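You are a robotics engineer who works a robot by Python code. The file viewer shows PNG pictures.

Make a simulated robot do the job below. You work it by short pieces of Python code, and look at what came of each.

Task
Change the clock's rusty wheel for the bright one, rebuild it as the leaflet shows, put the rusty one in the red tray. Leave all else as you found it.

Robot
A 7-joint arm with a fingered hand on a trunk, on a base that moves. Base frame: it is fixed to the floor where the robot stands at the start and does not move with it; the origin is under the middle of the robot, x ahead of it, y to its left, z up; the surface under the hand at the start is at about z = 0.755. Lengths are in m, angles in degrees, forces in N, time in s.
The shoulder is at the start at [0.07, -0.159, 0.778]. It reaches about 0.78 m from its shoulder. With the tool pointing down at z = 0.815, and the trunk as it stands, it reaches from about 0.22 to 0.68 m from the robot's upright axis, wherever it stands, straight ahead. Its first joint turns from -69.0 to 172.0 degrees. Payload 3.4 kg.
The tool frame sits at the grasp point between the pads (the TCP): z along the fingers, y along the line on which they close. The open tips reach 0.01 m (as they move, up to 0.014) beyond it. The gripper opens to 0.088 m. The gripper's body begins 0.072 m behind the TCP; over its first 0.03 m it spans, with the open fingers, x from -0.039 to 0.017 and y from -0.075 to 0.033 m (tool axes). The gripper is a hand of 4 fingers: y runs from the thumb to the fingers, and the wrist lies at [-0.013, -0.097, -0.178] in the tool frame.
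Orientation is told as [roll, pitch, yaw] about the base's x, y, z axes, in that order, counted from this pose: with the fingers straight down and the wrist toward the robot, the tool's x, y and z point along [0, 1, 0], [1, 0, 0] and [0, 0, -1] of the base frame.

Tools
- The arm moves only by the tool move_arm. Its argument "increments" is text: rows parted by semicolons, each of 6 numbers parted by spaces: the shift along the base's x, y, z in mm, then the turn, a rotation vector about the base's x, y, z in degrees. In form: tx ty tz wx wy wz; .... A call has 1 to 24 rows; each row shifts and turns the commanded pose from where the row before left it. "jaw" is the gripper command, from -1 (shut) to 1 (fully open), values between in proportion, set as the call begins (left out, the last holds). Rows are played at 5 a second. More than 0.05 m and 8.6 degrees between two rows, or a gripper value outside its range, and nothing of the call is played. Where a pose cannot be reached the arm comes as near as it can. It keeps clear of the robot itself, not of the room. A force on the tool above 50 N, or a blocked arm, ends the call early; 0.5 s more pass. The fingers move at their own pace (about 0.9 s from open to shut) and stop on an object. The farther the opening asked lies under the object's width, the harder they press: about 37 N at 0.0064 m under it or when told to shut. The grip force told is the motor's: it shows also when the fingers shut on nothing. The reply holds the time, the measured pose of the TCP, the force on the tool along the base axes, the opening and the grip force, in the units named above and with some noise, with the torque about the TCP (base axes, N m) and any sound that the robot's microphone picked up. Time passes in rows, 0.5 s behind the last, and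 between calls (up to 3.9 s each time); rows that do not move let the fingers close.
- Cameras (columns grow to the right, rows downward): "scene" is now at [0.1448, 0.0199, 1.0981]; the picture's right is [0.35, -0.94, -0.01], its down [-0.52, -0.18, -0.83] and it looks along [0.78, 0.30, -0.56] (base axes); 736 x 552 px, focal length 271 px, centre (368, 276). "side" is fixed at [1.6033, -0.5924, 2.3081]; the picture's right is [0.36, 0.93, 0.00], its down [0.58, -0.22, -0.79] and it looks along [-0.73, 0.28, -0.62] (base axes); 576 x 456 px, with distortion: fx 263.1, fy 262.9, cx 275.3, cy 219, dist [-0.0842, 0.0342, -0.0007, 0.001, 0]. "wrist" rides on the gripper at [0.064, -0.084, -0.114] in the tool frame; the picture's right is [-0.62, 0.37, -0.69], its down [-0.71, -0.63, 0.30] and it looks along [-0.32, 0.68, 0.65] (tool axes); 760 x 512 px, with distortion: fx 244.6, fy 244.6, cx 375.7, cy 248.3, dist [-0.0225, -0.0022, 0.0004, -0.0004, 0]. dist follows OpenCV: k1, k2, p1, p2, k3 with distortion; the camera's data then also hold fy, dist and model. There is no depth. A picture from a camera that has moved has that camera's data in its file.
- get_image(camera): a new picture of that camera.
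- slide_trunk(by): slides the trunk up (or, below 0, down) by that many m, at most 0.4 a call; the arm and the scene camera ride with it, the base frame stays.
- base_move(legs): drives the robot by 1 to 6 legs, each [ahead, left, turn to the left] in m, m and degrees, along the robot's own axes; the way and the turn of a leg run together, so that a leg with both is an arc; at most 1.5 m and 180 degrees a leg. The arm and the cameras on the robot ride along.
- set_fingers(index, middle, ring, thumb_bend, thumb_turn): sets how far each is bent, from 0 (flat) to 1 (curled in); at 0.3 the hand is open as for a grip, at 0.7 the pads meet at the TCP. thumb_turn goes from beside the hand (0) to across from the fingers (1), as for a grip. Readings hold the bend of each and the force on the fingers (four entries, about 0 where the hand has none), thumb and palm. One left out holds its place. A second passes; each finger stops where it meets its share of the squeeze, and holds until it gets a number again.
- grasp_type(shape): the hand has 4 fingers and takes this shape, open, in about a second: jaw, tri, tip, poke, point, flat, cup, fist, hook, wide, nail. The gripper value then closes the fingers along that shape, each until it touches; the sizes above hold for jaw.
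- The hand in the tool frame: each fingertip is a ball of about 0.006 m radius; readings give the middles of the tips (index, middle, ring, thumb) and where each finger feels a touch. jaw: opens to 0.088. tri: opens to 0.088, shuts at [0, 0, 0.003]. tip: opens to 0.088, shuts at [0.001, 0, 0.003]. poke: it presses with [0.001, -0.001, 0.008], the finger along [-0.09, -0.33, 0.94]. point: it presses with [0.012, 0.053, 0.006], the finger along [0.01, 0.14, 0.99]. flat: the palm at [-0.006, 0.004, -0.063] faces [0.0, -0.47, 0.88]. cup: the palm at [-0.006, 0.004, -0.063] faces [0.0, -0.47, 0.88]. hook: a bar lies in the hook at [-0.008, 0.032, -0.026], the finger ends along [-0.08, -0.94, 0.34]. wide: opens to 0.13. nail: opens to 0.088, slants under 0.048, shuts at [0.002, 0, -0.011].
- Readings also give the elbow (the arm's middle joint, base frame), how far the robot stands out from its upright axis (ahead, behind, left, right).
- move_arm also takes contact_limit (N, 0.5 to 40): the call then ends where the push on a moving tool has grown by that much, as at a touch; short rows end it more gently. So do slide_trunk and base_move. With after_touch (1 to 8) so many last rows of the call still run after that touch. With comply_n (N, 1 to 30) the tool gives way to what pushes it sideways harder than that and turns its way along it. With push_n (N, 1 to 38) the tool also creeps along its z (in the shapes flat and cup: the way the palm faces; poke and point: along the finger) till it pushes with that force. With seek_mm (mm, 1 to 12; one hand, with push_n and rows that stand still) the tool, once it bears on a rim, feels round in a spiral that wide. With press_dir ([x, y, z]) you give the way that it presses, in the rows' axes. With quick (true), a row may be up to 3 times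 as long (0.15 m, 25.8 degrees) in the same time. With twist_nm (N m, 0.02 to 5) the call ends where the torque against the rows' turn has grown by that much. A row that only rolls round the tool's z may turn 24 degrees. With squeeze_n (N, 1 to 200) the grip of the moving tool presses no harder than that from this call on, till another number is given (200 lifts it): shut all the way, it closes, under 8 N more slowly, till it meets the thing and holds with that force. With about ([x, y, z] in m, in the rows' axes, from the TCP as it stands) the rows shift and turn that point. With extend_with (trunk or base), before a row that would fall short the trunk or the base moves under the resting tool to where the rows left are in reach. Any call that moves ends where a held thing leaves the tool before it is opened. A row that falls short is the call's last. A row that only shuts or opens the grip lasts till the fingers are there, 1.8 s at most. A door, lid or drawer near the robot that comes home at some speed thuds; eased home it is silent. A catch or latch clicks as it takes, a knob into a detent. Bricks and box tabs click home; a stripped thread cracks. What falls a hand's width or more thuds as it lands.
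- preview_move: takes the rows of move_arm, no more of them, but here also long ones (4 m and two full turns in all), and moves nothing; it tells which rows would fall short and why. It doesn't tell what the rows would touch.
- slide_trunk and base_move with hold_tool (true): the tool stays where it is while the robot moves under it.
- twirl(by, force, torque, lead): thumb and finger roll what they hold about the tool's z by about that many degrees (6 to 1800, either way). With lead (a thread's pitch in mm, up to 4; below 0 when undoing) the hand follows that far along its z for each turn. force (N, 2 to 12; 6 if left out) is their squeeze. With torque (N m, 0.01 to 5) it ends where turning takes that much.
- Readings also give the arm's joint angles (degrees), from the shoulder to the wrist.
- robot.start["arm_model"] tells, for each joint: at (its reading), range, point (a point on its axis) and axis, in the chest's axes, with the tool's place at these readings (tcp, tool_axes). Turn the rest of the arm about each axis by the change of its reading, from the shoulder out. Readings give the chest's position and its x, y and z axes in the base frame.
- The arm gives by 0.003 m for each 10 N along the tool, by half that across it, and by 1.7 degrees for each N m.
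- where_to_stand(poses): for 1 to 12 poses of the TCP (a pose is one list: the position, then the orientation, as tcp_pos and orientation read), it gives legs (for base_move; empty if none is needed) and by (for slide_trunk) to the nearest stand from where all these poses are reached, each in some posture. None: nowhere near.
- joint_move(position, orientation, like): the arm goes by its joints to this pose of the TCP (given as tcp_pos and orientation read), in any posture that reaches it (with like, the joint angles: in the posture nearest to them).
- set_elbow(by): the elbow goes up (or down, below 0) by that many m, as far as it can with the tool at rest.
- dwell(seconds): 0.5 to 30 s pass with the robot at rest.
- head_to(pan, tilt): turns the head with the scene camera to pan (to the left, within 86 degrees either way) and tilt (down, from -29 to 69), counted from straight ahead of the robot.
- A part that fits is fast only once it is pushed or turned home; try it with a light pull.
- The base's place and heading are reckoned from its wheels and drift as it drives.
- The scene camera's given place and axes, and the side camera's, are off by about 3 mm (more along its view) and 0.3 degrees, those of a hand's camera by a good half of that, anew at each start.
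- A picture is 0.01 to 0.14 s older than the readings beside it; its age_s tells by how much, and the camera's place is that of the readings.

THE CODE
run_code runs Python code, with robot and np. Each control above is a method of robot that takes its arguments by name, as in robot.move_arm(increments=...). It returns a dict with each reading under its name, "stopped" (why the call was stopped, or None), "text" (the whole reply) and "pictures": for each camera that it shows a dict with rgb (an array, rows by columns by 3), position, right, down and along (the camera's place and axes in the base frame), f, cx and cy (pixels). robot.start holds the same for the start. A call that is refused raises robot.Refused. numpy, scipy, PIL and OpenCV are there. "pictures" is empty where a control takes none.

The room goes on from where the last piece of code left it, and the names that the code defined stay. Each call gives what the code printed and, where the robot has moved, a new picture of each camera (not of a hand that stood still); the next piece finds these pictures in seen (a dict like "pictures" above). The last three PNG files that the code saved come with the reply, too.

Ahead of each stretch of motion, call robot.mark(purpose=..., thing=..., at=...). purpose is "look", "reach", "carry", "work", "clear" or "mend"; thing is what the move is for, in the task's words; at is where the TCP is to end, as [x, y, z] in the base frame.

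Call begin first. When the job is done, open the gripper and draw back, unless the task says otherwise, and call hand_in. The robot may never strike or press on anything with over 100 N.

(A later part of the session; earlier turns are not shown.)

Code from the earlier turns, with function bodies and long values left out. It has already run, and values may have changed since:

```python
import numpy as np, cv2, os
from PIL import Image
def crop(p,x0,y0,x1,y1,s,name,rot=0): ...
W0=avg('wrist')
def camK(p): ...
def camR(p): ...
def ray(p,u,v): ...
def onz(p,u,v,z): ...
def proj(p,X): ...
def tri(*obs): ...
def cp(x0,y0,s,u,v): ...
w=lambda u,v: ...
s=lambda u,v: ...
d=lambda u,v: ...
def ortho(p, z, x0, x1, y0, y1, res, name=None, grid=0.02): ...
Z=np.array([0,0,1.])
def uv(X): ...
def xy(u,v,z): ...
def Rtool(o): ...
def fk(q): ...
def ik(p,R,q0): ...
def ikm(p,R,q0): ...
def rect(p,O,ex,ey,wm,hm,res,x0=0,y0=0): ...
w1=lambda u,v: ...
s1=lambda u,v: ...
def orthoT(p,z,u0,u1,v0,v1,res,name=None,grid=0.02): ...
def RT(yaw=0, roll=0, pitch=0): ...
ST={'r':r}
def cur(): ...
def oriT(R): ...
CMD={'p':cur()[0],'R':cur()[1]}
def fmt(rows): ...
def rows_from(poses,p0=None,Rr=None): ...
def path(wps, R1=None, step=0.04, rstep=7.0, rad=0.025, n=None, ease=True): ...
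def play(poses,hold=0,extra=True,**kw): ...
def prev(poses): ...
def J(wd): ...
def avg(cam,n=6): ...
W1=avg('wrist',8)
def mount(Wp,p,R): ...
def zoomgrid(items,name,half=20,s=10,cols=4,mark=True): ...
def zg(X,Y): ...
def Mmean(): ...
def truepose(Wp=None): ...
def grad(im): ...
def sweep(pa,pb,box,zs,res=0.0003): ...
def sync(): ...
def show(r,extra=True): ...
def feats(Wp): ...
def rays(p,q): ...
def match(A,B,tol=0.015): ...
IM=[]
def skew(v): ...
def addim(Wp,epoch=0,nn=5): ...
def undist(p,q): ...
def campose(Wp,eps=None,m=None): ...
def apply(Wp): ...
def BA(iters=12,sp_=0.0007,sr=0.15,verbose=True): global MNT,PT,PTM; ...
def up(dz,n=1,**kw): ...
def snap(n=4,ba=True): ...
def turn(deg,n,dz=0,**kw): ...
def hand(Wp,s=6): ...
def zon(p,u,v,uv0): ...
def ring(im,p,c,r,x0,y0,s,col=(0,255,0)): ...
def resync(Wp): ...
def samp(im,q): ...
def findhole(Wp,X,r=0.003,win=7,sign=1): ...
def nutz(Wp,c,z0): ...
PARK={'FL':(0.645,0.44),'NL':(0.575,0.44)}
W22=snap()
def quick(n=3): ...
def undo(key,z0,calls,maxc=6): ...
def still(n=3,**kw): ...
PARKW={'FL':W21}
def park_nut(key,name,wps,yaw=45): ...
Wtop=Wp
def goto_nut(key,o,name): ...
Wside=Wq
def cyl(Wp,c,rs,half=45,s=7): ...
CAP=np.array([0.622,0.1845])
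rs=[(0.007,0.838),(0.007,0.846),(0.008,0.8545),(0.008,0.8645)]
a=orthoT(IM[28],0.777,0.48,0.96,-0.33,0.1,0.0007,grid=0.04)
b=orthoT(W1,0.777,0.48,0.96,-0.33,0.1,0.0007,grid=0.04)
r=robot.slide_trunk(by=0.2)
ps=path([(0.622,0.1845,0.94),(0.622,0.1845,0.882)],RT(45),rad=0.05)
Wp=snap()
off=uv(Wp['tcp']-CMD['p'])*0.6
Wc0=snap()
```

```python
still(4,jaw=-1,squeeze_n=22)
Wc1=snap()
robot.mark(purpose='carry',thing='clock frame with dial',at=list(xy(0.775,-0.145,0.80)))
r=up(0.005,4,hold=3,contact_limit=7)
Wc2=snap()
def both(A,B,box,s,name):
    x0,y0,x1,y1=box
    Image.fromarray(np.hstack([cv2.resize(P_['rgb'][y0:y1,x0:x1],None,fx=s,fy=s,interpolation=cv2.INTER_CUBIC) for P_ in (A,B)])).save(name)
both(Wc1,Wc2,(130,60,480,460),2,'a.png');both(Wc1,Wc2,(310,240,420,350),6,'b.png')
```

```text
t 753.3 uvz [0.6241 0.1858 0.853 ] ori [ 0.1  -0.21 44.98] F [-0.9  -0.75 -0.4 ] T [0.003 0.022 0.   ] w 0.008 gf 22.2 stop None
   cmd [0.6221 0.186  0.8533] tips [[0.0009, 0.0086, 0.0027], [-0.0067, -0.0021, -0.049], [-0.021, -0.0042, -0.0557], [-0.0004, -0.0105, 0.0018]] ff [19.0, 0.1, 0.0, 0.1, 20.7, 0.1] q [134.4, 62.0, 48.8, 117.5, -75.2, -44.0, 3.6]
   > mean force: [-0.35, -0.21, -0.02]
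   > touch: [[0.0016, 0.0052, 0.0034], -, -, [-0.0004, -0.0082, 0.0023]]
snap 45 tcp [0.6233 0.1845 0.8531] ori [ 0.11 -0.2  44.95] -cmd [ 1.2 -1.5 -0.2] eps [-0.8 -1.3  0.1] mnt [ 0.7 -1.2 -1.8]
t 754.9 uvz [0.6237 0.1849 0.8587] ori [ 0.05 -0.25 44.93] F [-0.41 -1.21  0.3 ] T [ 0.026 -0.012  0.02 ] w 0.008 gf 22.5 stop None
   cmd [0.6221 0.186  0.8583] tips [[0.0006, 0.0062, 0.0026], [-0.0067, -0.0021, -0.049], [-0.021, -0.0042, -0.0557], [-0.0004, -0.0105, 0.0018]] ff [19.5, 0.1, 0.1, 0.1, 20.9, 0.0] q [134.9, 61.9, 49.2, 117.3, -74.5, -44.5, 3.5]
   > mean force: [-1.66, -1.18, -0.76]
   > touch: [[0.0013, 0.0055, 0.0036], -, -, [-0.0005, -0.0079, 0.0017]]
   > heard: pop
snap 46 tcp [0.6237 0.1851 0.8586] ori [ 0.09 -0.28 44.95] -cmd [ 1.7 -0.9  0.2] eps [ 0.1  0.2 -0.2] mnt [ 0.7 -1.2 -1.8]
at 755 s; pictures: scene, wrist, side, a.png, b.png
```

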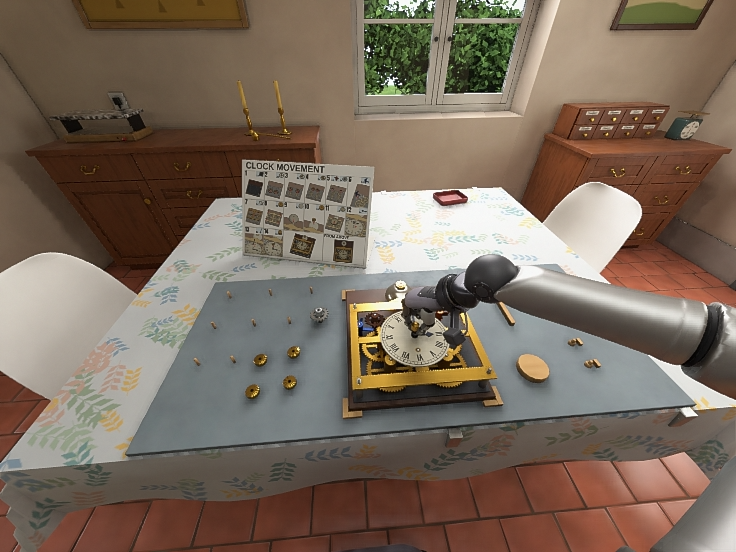

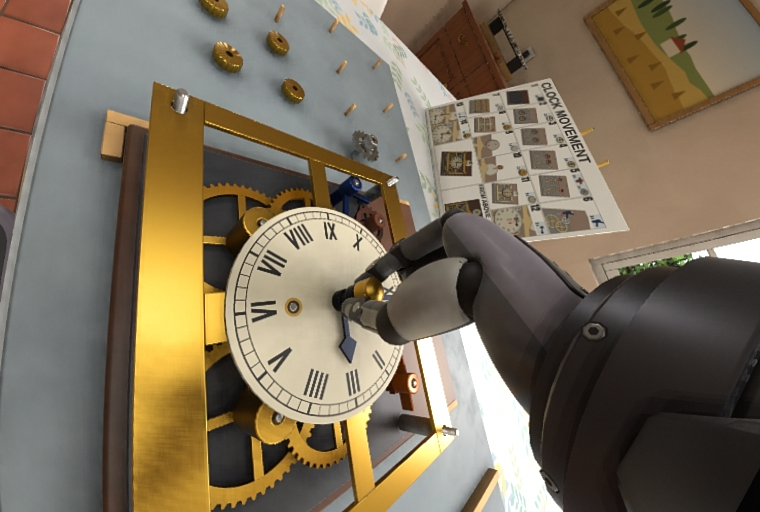

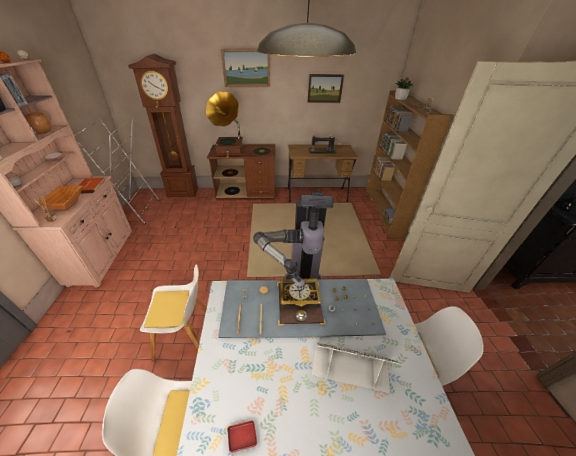

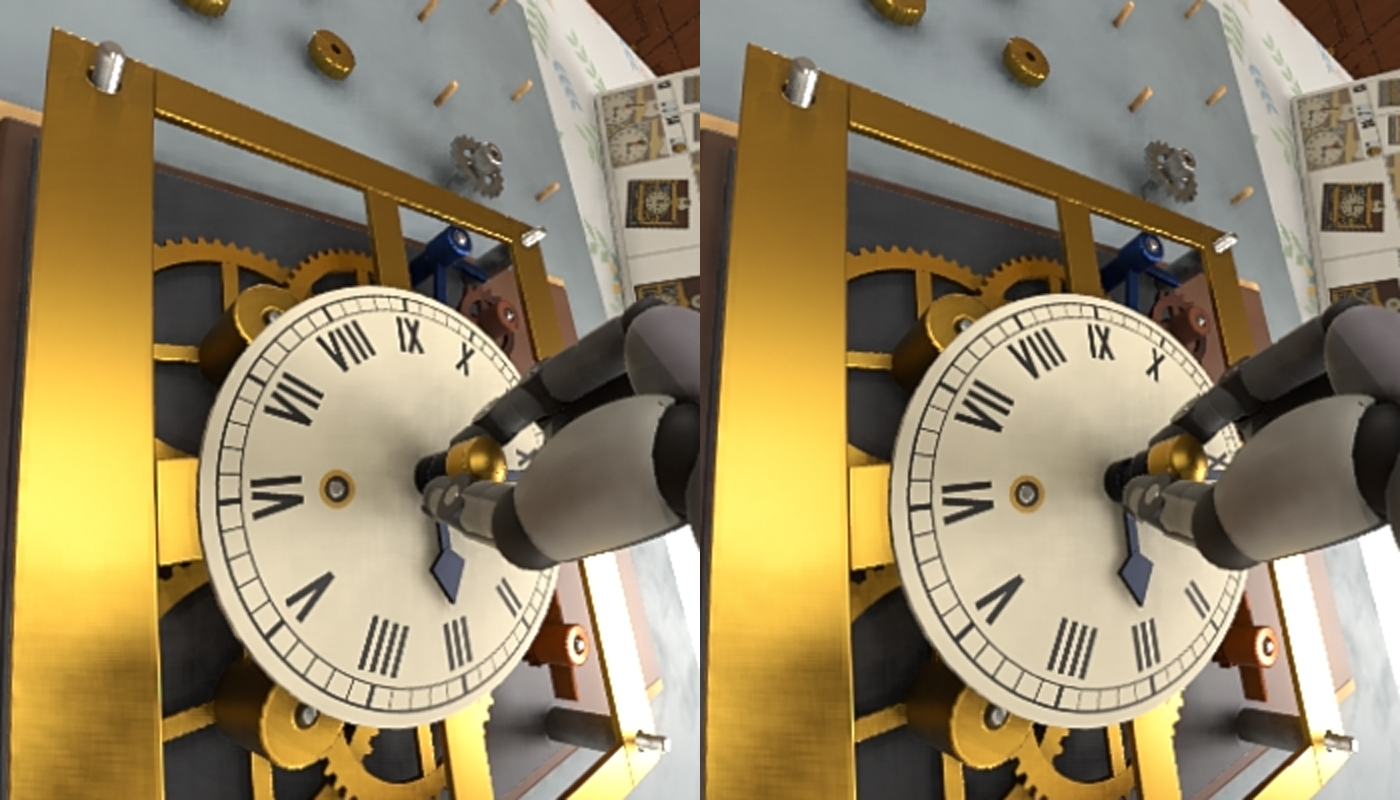

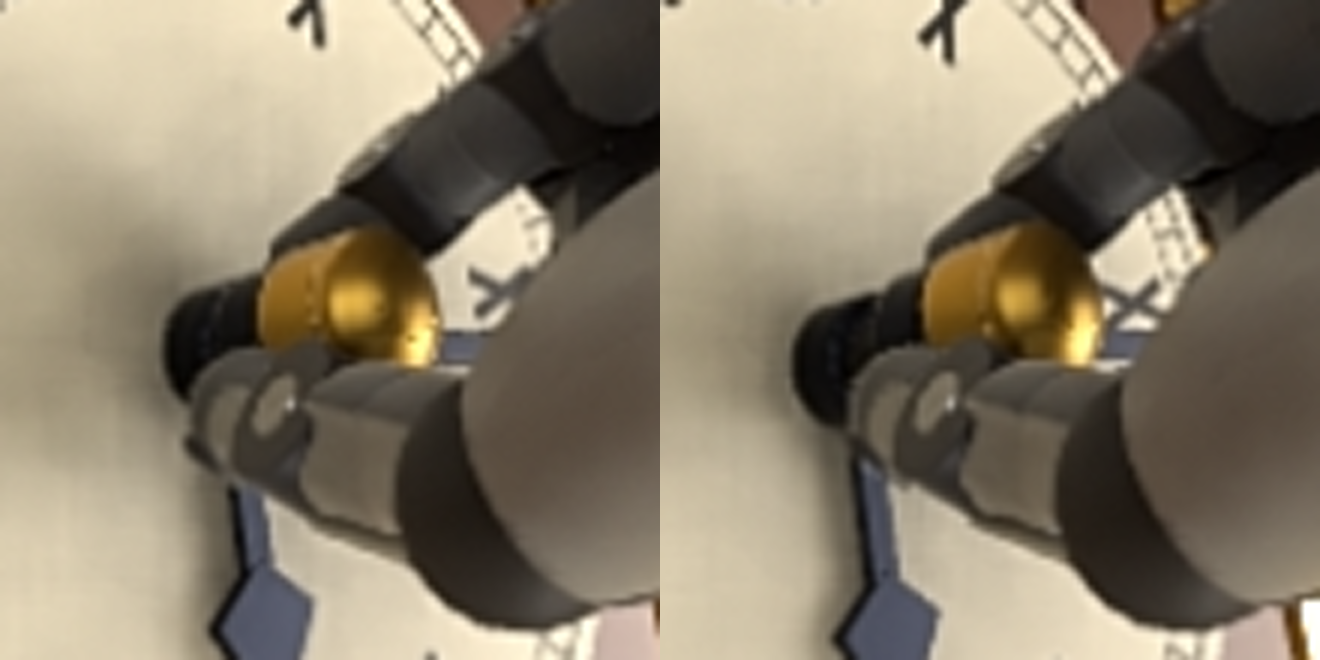

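```python
robot.mark(purpose='mend',thing='minute hand',at=list(xy(*CAP,0.854)))
r=up(-0.0045,3,hold=1,contact_limit=2)
Wp=snap()
still(2,jaw=J(0.028),extra=False)
Wq=snap()
both(Wp,Wq,(310,240,420,350),6,'b.png')
Image.fromarray(np.hstack([cyl(Wx,CAP,rs,half=50) for Wx in (Wc0,Wq)])).save('a.png')
```

```text
t 755.9 uvz [0.6229 0.1854 0.8548] ori [ 0.09 -0.2  44.91] F [ 1.57 -1.99  0.1 ] T [ 0.004 -0.041  0.01 ] w 0.008 gf 22.0 stop None
   cmd [0.6221 0.186  0.8538] tips [[0.001, 0.0089, 0.0023], [-0.0067, -0.0021, -0.049], [-0.021, -0.0042, -0.0557], [0.0001, -0.0103, 0.0022]] ff [20.3, 0.0, 0.1, 0.0, 21.3, 0.0] q [134.6, 62.0, 48.8, 117.6, -75.0, -44.0, 3.6]
   > touch: [[0.0007, 0.0052, 0.003], -, -, [0.0001, -0.0079, 0.0018]]
snap 47 tcp [0.6236 0.1844 0.8541] ori [ 0.09 -0.2  44.94] -cmd [ 1.5 -1.6  0.3] eps [ 0.4 -0.7 -0.7] mnt [ 0.7 -1.2 -1.8]
t 758.1 uvz [0.6226 0.1859 0.855 ] ori [ 0.12 -0.2  44.9 ] F [-0.4  -0.67 -0.3 ] T [0.   0.   0.01] w 0.0296 gf 0.1 stop None
   > mean force: [0.07, -0.73, 0.09]
snap 48 tcp [0.623  0.1852 0.8543] ori [ 0.12 -0.2  44.95] -cmd [ 1.  -0.8  0.4] eps [ 0.5 -0.7 -0.7] mnt [ 0.6 -1.2 -1.7]
at 758 s; pictures: scene, wrist, side, b.png, a.png
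```

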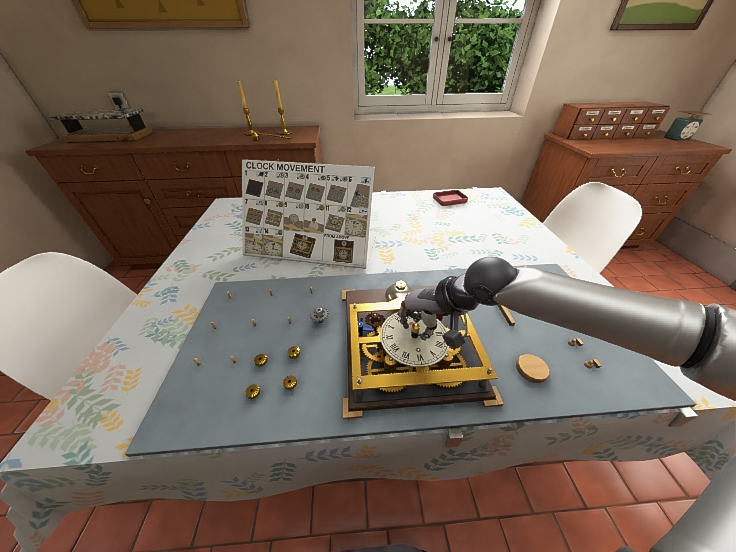

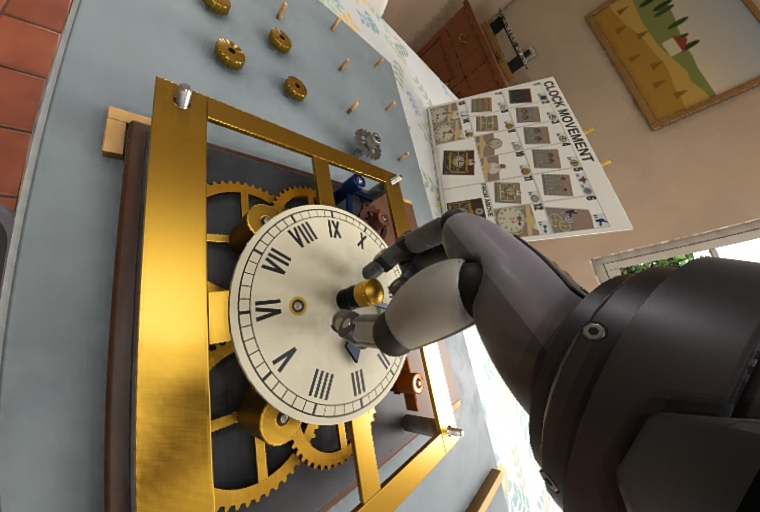

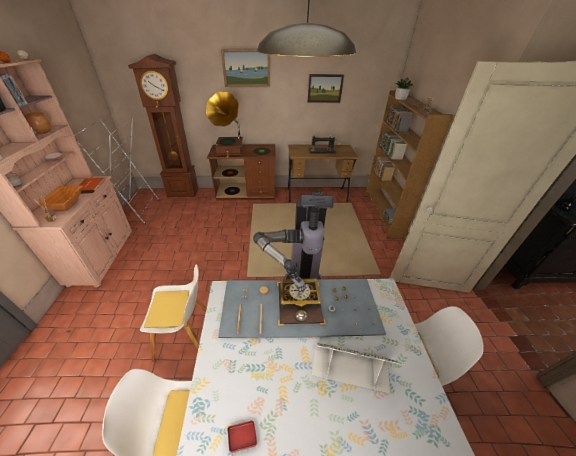

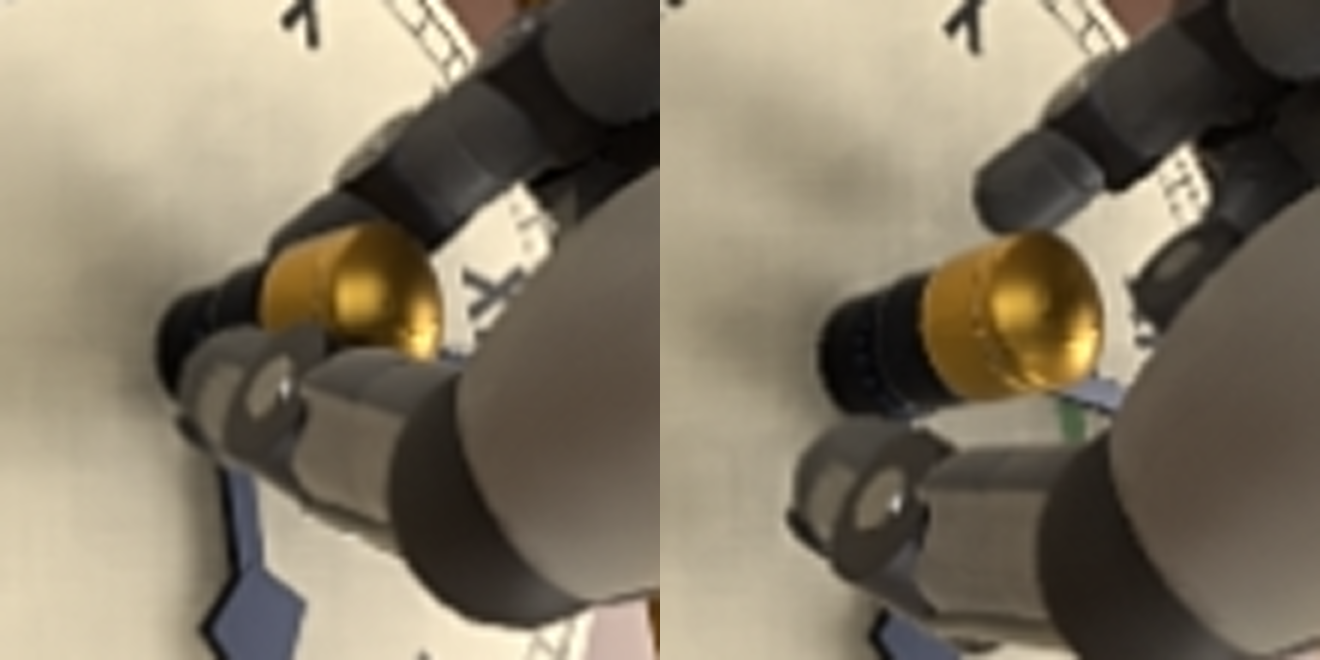

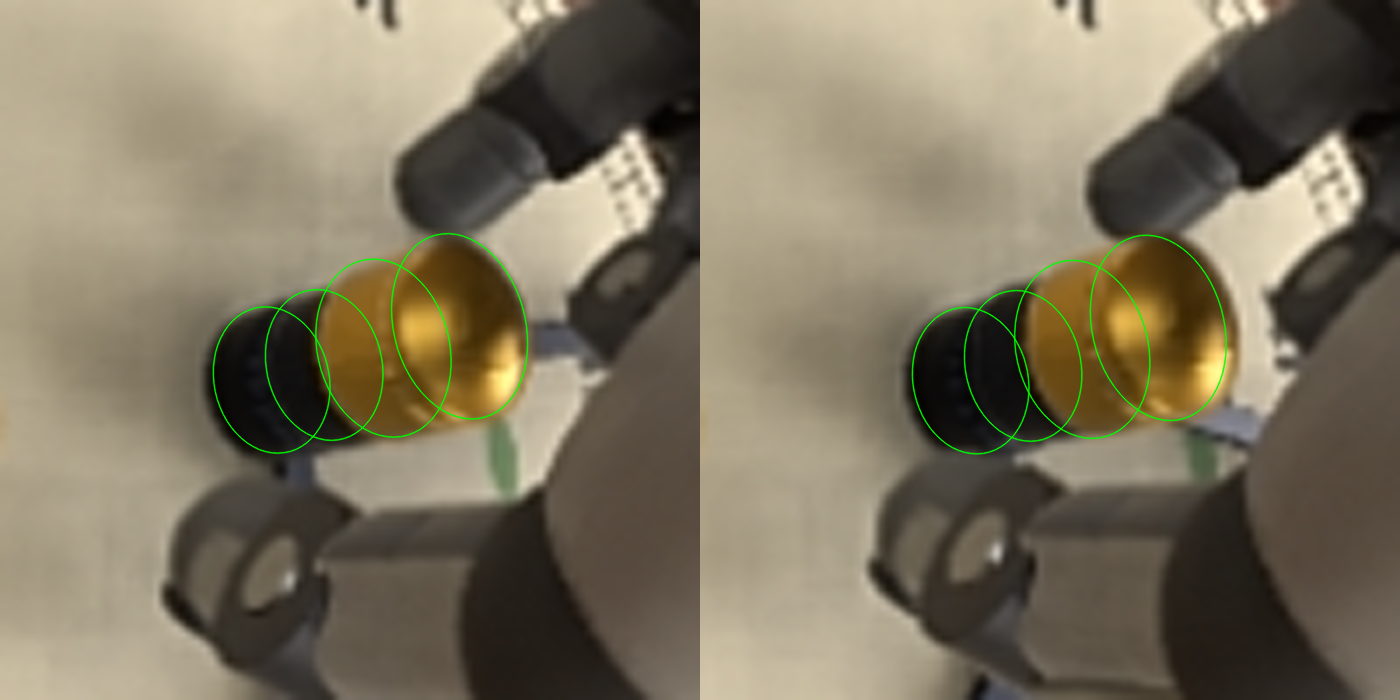

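```python
S_hi=avg('scene',6)
a=cv2.resize(W0['rgb'][440:512,360:430],None,fx=10,fy=10,interpolation=cv2.INTER_CUBIC)
b=cv2.resize(S_hi['rgb'][320:392,550:620],None,fx=10,fy=10,interpolation=cv2.INTER_CUBIC)
Image.fromarray(np.hstack([a,b])).save('a.png')
ims=[]
for Wx in (Wc0,Wtop):
    im=cv2.resize(Wx['rgb'],None,fx=3,fy=3,interpolation=cv2.INTER_CUBIC)
    ring(im,Wx,xy(0.622,0.1842,0.8378),0.0685,0,0,3)
    ims.append(im)
Image.fromarray(np.hstack([ims[0][590:1290,660:1260],ims[1][0:700,0:950]])).save('b.png')
print(sweep(Wtop,IM[28],(0.57,0.60,0.14,0.22),np.arange(0.83,0.845,0.0002)),sweep(Wtop,Wc0,(0.57,0.60,0.14,0.22),np.arange(0.83,0.845,0.0002)))
```

```text
(0.8372, 0.915) (0.8374, 0.921)
at 758 s; pictures: a.png, b.png
```

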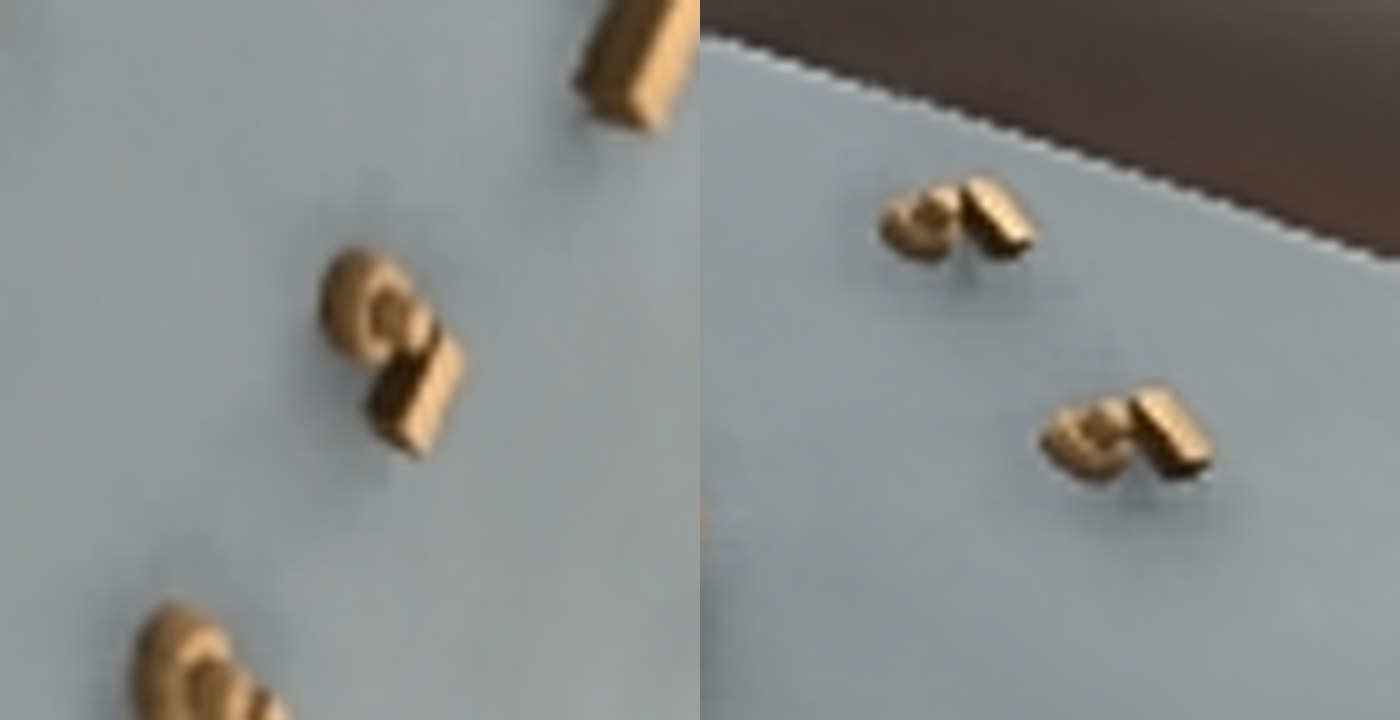

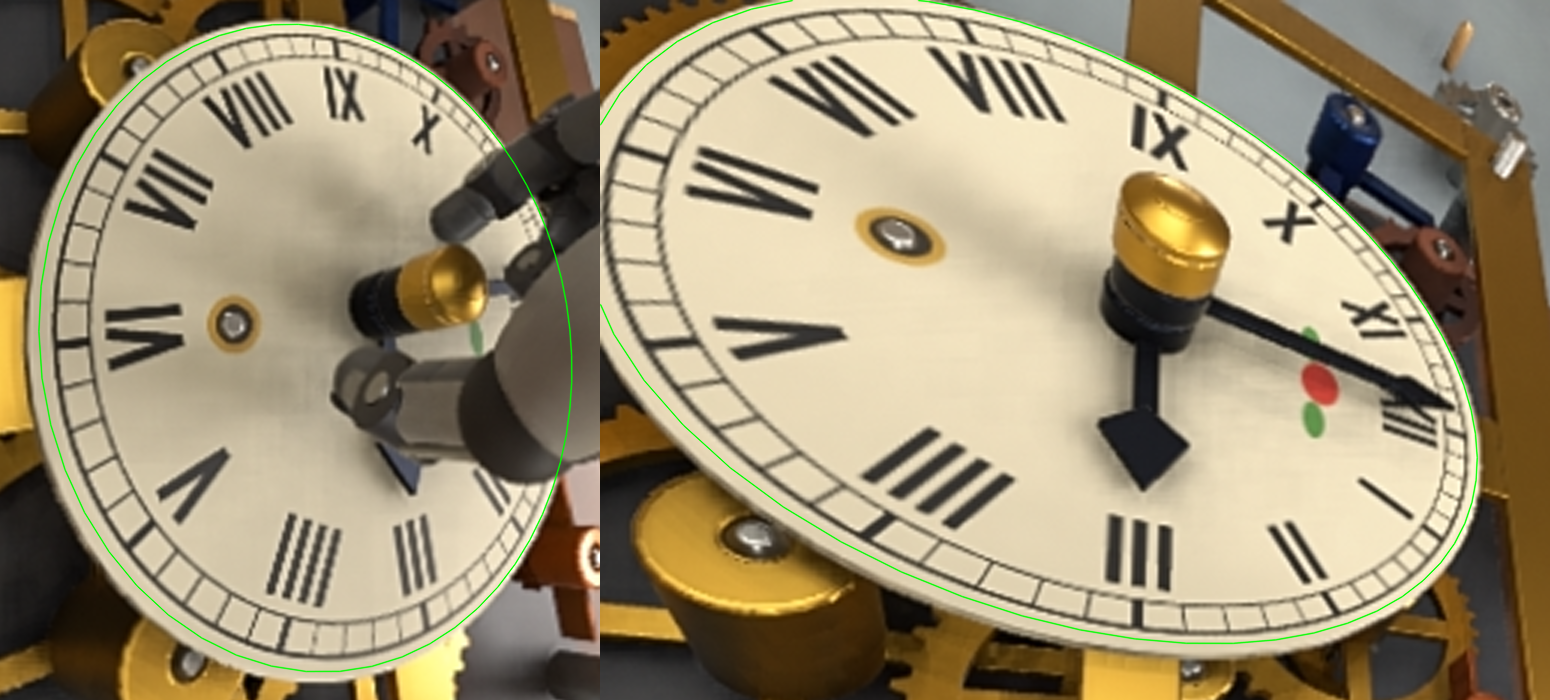

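```python
CAP=np.array([0.622,0.1842])
robot.mark(purpose='reach',thing='centre cap',at=list(xy(*CAP,0.8648)))
off=np.array([0.001,-0.0008,0.0])
play(path([(CAP[0]-off[0],CAP[1]-off[1],0.8646)],n=2),extra=False)
Wp=snap()
still(4,jaw=-1,squeeze_n=8)
Wq=snap()
PARK['cap']=(0.515,0.44)
robot.mark(purpose='carry',thing='centre cap',at=list(xy(*PARK['cap'],0.777)))
r=up(0.016,5,contact_limit=6)
Wr=snap()
Image.fromarray(np.hstack([hand(Wx,4.5) for Wx in (Wp,Wq,Wr)])).save('a.png')
prev(path([(*CAP,0.90),(0.54,0.40,0.89),(*PARK['cap'],0.86),(*PARK['cap'],0.776)],RT(45),rad=0.05))
```

```text
t 759.1 uvz [0.621  0.1833 0.8652] ori [ 0.1  -0.2  44.81] F [-0.21  0.88  0.7 ] T [-0.006 -0.013  0.01 ] w 0.0296 gf 0.0 stop None
snap 49 tcp [0.6218 0.1835 0.8647] ori [ 0.09 -0.2  44.95] -cmd [ 0.8 -1.5  0.1] eps [ 0.8  0.2 -0.5] mnt [ 0.6 -1.2 -1.7]
t 761.5 uvz [0.6234 0.1848 0.8643] ori [ 0.04 -0.19 44.93] F [ 2.22  0.91 -0.8 ] T [-0.003 -0.022  0.01 ] w 0.0082 gf 8.1 stop None
   cmd [0.621  0.185  0.8646] tips [[0.001, 0.0095, 0.0036], [-0.0064, -0.0031, -0.0484], [-0.0207, -0.0064, -0.0528], [0.0, -0.0135, 0.0018]] ff [8.8, 0.1, 0.0, 0.0, 5.9, 0.1] q [135.8, 62.2, 49.3, 117.2, -73.6, -45.4, 2.9]
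   > mean force: [1.37, 0.73, 0.32]
   > touch: [[0.0008, 0.0048, 0.0032], -, -, [-0.0004, -0.009, 0.0004]]
snap 50 tcp [0.6232 0.1844 0.8644] ori [ 0.1  -0.24 44.95] -cmd [ 2.2 -0.6 -0.2] eps [-0.2 -0.4  0. ] mnt [ 0.6 -1.1 -1.7]
t 763.5 uvz [0.6219 0.1842 0.8808] ori [ 0.1  -0.12 44.91] F [ 0.32  0.01 -0.1 ] T [-0.02   0.025  0.02 ] w 0.0082 gf 7.7 stop None
   cmd [0.621  0.185  0.8806] tips [[0.0017, 0.0079, 0.0036], [-0.0066, -0.002, -0.0502], [-0.0211, -0.0042, -0.055], [0.0, -0.0135, 0.0018]] ff [7.7, 0.0, 0.1, 0.0, 7.5, 0.0] q [136.2, 62.5, 52.0, 116.5, -72.1, -48.4, 2.7]
   > touch: [[0.0011, 0.0056, 0.0029], -, -, [-0.0009, -0.0095, 0.0011]]
snap 51 tcp [0.622  0.1843 0.8809] ori [ 0.05 -0.18 44.96] -cmd [ 1.  -0.7  0.3] eps [0.1 0.1 0.1] mnt [ 0.6 -1.1 -1.7]
every row is in reach
fingertips at the last pose, as now bent (base frame): [[0.641, 0.243, 0.772], [0.635, 0.231, 0.826], [0.639, 0.217, 0.831], [0.622, 0.233, 0.774]]
at 764 s; pictures: scene, wrist, side, a.png
```

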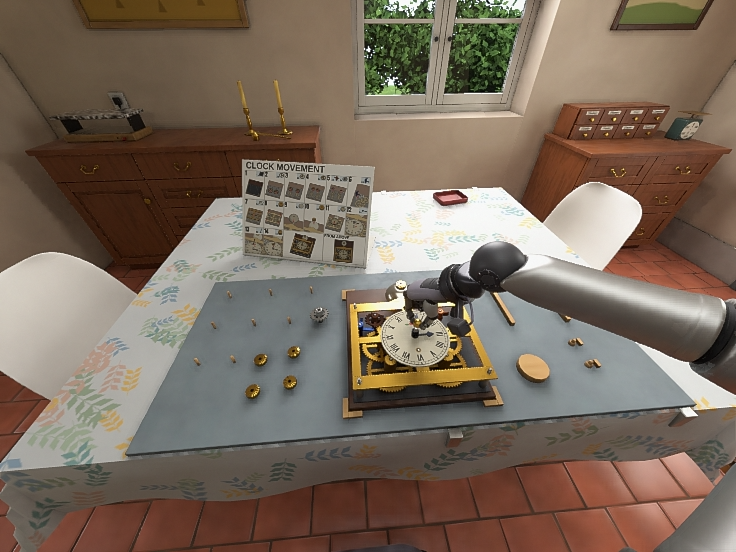

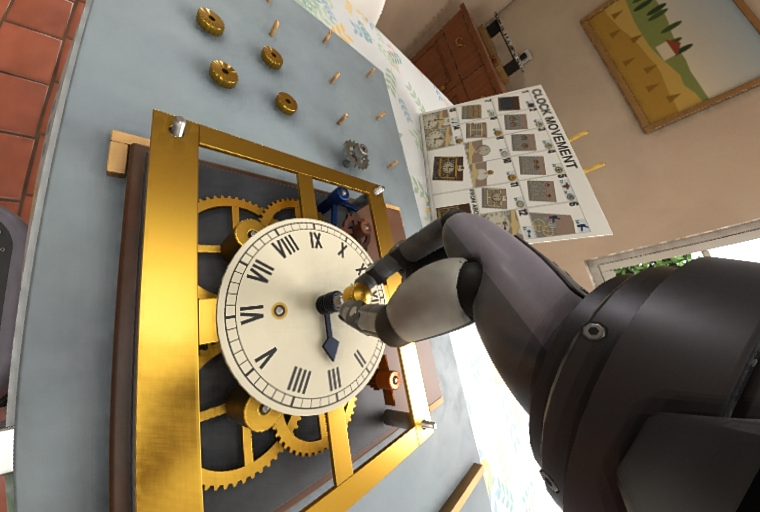

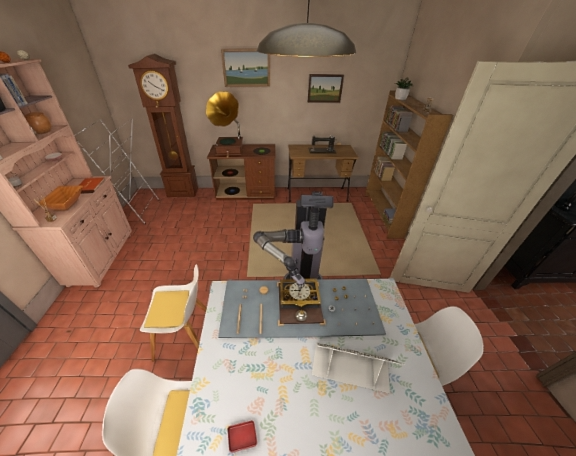

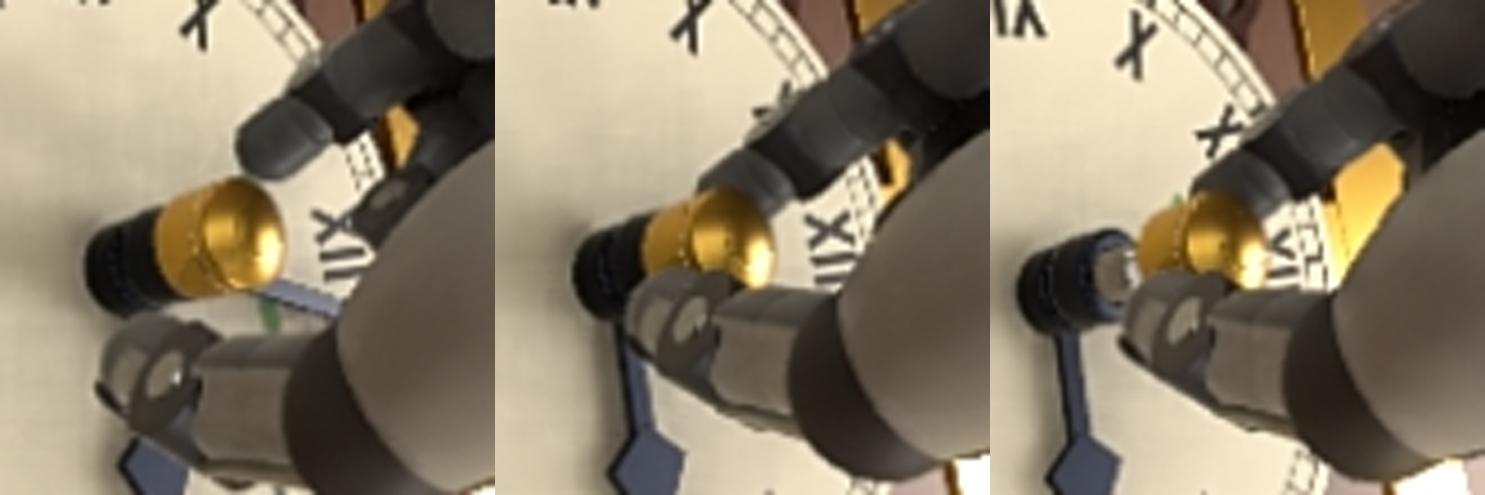

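```python
Wcap=Wr
play(path([(*CAP,0.895),(0.54,0.40,0.885),(*PARK['cap'],0.86),(*PARK['cap'],0.785)],RT(45),rad=0.05),extra=False)
r=play(path([(*PARK['cap'],0.771)],n=4,ease=False),contact_limit=1.5)
PARKW['cap']=snap()
robot.mark(purpose='clear',thing='centre cap',at=list(xy(*PARK['cap'],0.80)))
still(2,jaw=J(0.030),extra=False)
Wcap2=snap()
robot.mark(purpose='reach',thing='minute hand',at=list(xy(*CAP,0.853)))
play(path([(*PARK['cap'],0.87),(0.55,0.37,0.895),(*CAP,0.90),(*CAP,0.882)],RT(45),rad=0.05))
Wp=snap()
Image.fromarray(np.hstack([hand(Wx,6) for Wx in (PARKW['cap'],Wcap2)])).save('a.png')
a=orthoT(Wp,0.850,0.54,0.70,0.10,0.27,0.00025)
b=cv2.resize(Wp['rgb'][262:342,300:385],None,fx=8,fy=8,interpolation=cv2.INTER_CUBIC)
Image.fromarray(np.hstack([a[:640],b])).save('b.png')
```

```text
t 766.6 uvz [0.5139 0.4399 0.7854] ori [ 0.07 -0.15 44.95] F [-0.73 -0.05  0.2 ] T [-0.003  0.009  0.   ] w 0.0082 gf 7.6 stop None
   > touch: [[0.0016, 0.0046, 0.0021], -, -, [0.0015, -0.0085, 0.0012]]
t 768.0 uvz [0.5151 0.4391 0.7768] ori [ 0.09 -0.07 44.93] F [0.29 1.27 0.3 ] T [-0.007  0.019  0.02 ] w 0.0082 gf 8.0 stop stopped in row 4: the force on the tool changed by as much as was asked; the commanded pose now lies on the row's line, as far along as the tool got
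   cmd [0.515 0.44  0.771] tips [[0.0017, 0.0079, 0.0036], [-0.0066, -0.002, -0.0502], [-0.0211, -0.0042, -0.055], [0.0019, -0.013, 0.0019]] ff [7.7, 0.0, 0.1, 0.0, 7.6, 0.1] q [127.0, 9.5, 56.2, 125.0, -120.4, -37.5, 90.8]
   > touch: [[0.0009, 0.0052, 0.0031], -, -, [0.0011, -0.0092, 0.0022]]
   > stopped in row 4: the force on the tool changed by as much as was asked; the commanded pose now lies on the row's line, as far along as the tool got
snap 52 tcp [0.5154 0.4398 0.7771] ori [ 0.08 -0.18 44.91] -cmd [0.3 0.7 0.3] eps [0.3 0.7 0.3] mnt [ 0.6 -1.1 -1.7]
t 769.5 uvz [0.5156 0.4387 0.7765] ori [ 0.08 -0.07 44.94] F [ 0.31  0.32 -0.3 ] T [-0.003  0.009  0.03 ] w 0.0326 gf 0.0 stop None
   > mean force: [-0.11, -0.08, 0.29]
snap 53 tcp [0.5158 0.4392 0.7769] ori [ 0.08 -0.16 44.92] -cmd [0.7 0.1 0.1] eps [0.2 0.5 0.4] mnt [ 0.6 -1.1 -1.7]
t 772.7 uvz [0.6227 0.1838 0.8829] ori [ 0.04 -0.24 44.87] F [0.52 0.93 0.  ] T [-0.023  0.034 -0.02 ] w 0.0322 gf 0.0 stop None
   cmd [0.622  0.1842 0.882 ] tips [[-0.0001, 0.0208, 0.0027], [-0.0072, -0.0026, -0.0397], [-0.021, -0.0056, -0.0471], [-0.0001, -0.0222, 0.0025]] ff [0.1, 0.0, 0.0, 0.1, 0.0, 0.1] q [137.7, 61.4, 50.1, 116.0, -70.7, -47.5, 2.0]
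snap 54 tcp [0.6241 0.1847 0.8828] ori [ 0.13 -0.19 44.94] -cmd [2.1 0.5 0.8] eps [ 1.4  0.9 -0.1] mnt [ 0.6 -1.1 -1.7]
at 773 s; pictures: scene, wrist, side, a.png, b.png
```

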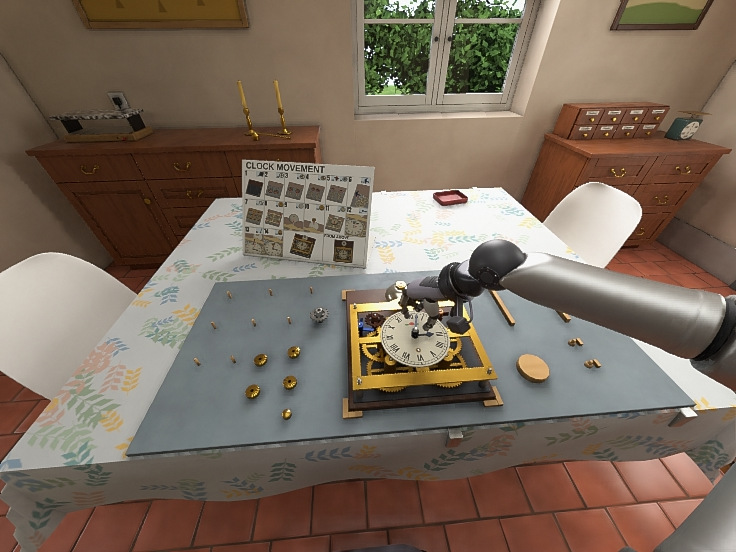

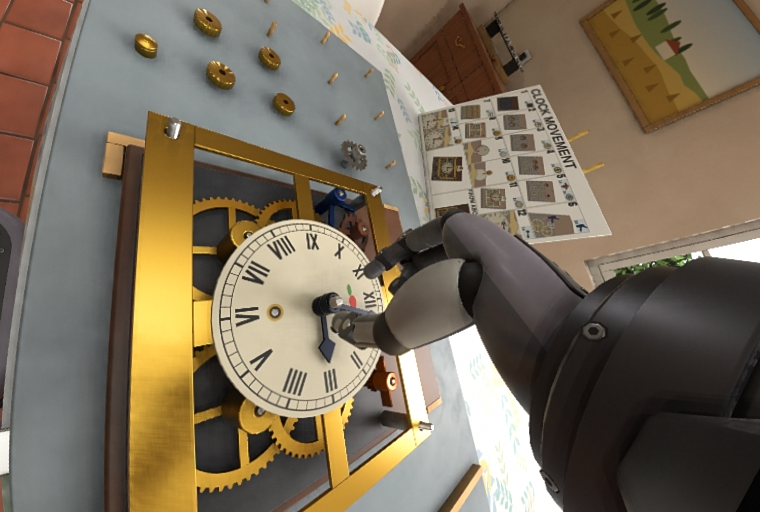

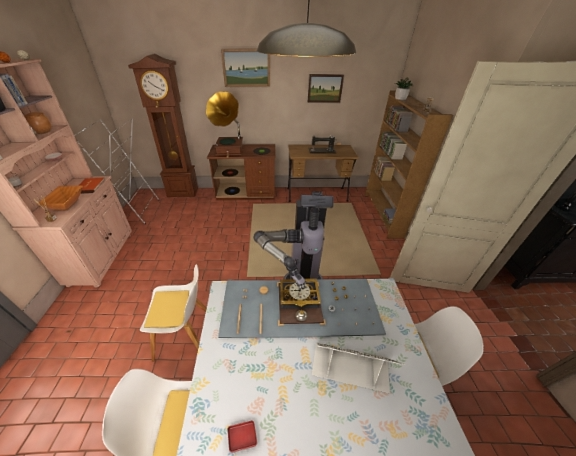

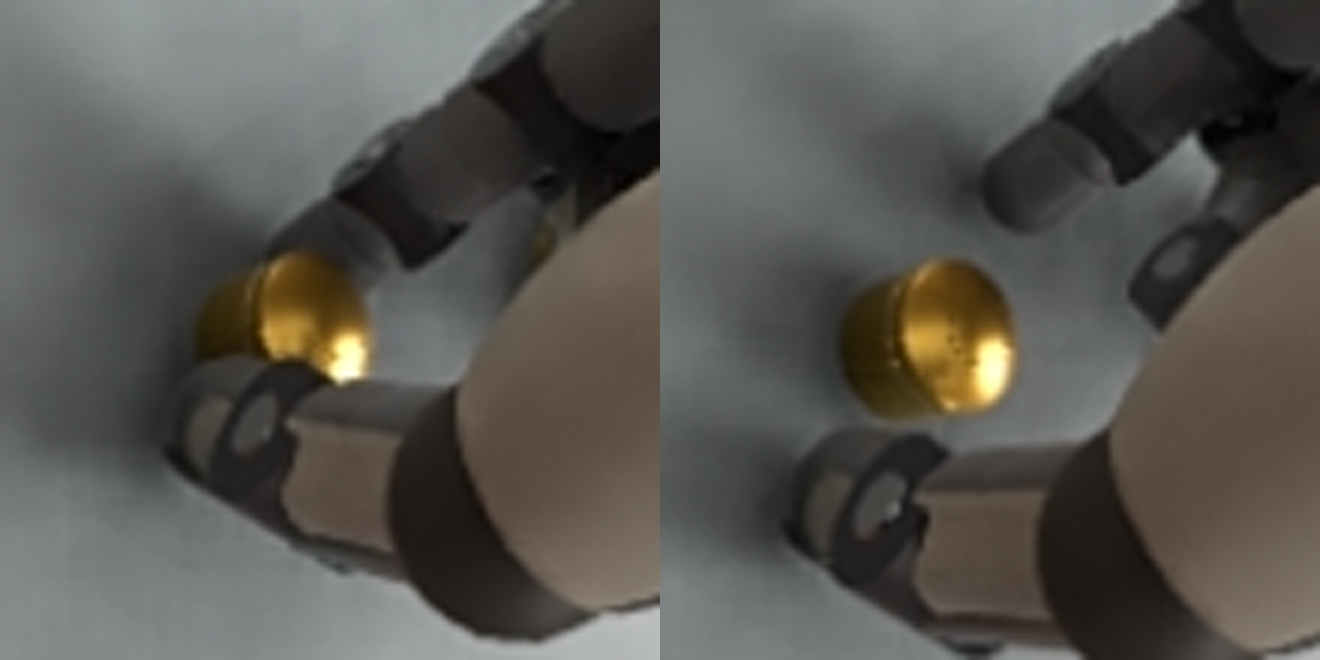

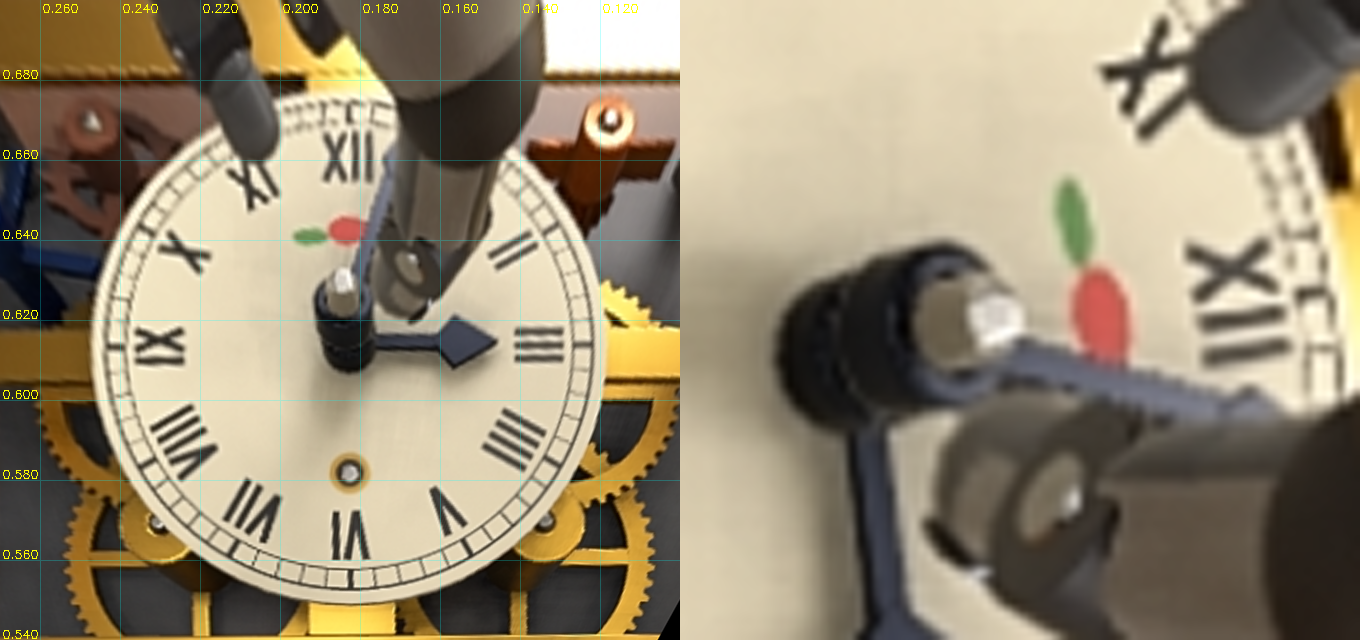

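```python
Wh=Wp
rs=[(0.0078,0.8373),(0.0078,0.8443),(0.0075,0.8525),(0.0052,0.8525),(0.003,0.861)]
Image.fromarray(np.hstack([cyl(Wx,CAP,rs,half=25,s=14) for Wx in (Wcap,Wh)])).save('a.png')
for px in [(1640-700,198),(1810-700,410)]:
    pass
for X,Y in ((940-700,198),(1110-700,410)):
    print(uv(onz(S_hi,*cp(550,320,10,X,Y),0.784)))
for yaw in (-26,-10,10,30):
  for uu in (0.62,0.57):
    rows=rows_from([(xy(*CAP,0.853),RT(45)),(xy(*CAP,0.885),RT(45)),(xy(0.6,0.0,0.885),RT((45+yaw)/2)),(xy(uu,-0.19,0.87),RT(yaw)),(xy(uu,-0.19,0.785),RT(yaw))])
    print(yaw,uu,robot.preview_move(increments=fmt(rows))['text'].split('\n')[0][:200])
for y0,y1 in ((-57,-57),(-57,-45),(57,15),(0,0),(-33,-33)):
    rows=rows_from([(xy(*CAP,0.88),RT(y0)),(xy(*CAP,0.835),RT(y0)),(xy(*CAP,0.865),RT(y0)),(xy(0.70,0.0,0.865),RT((y0+y1)/2)),(xy(0.785,-0.148,0.865),RT(y1)),(xy(0.785,-0.148,0.78),RT(y1))])
    print('frame',y0,y1,robot.preview_move(increments=fmt(rows))['text'].split('\n')[0][:300])
```

```text
[ 0.6287 -0.1909  0.784 ]
[ 0.5743 -0.191   0.784 ]
-26 0.62 every row is in reach
-26 0.57 every row is in reach
-10 0.62 every row is in reach
-10 0.57 every row is in reach
10 0.62 every row is in reach
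10 0.57 every row is in reach
30 0.62 every row is in reach
30 0.57 every row is in reach
frame -57 -57 every row is in reach
frame -57 -45 every row is in reach
frame 57 15 would fall short: row 5 (row 5: the arm is stretched; short by 0.008 m and 1.0 degrees; no clear posture reaches the last pose from here; it does with the base 0.1 m ahead and 0.0 to the left; it does with the tool turned by [-11.0, -10.0, 0.0] degrees about the base axes; with extend_with the robot
frame 0 0 every row is in reach
frame -33 -33 every row is in reach
at 773 s; pictures: scene, wrist, side, a.png
```

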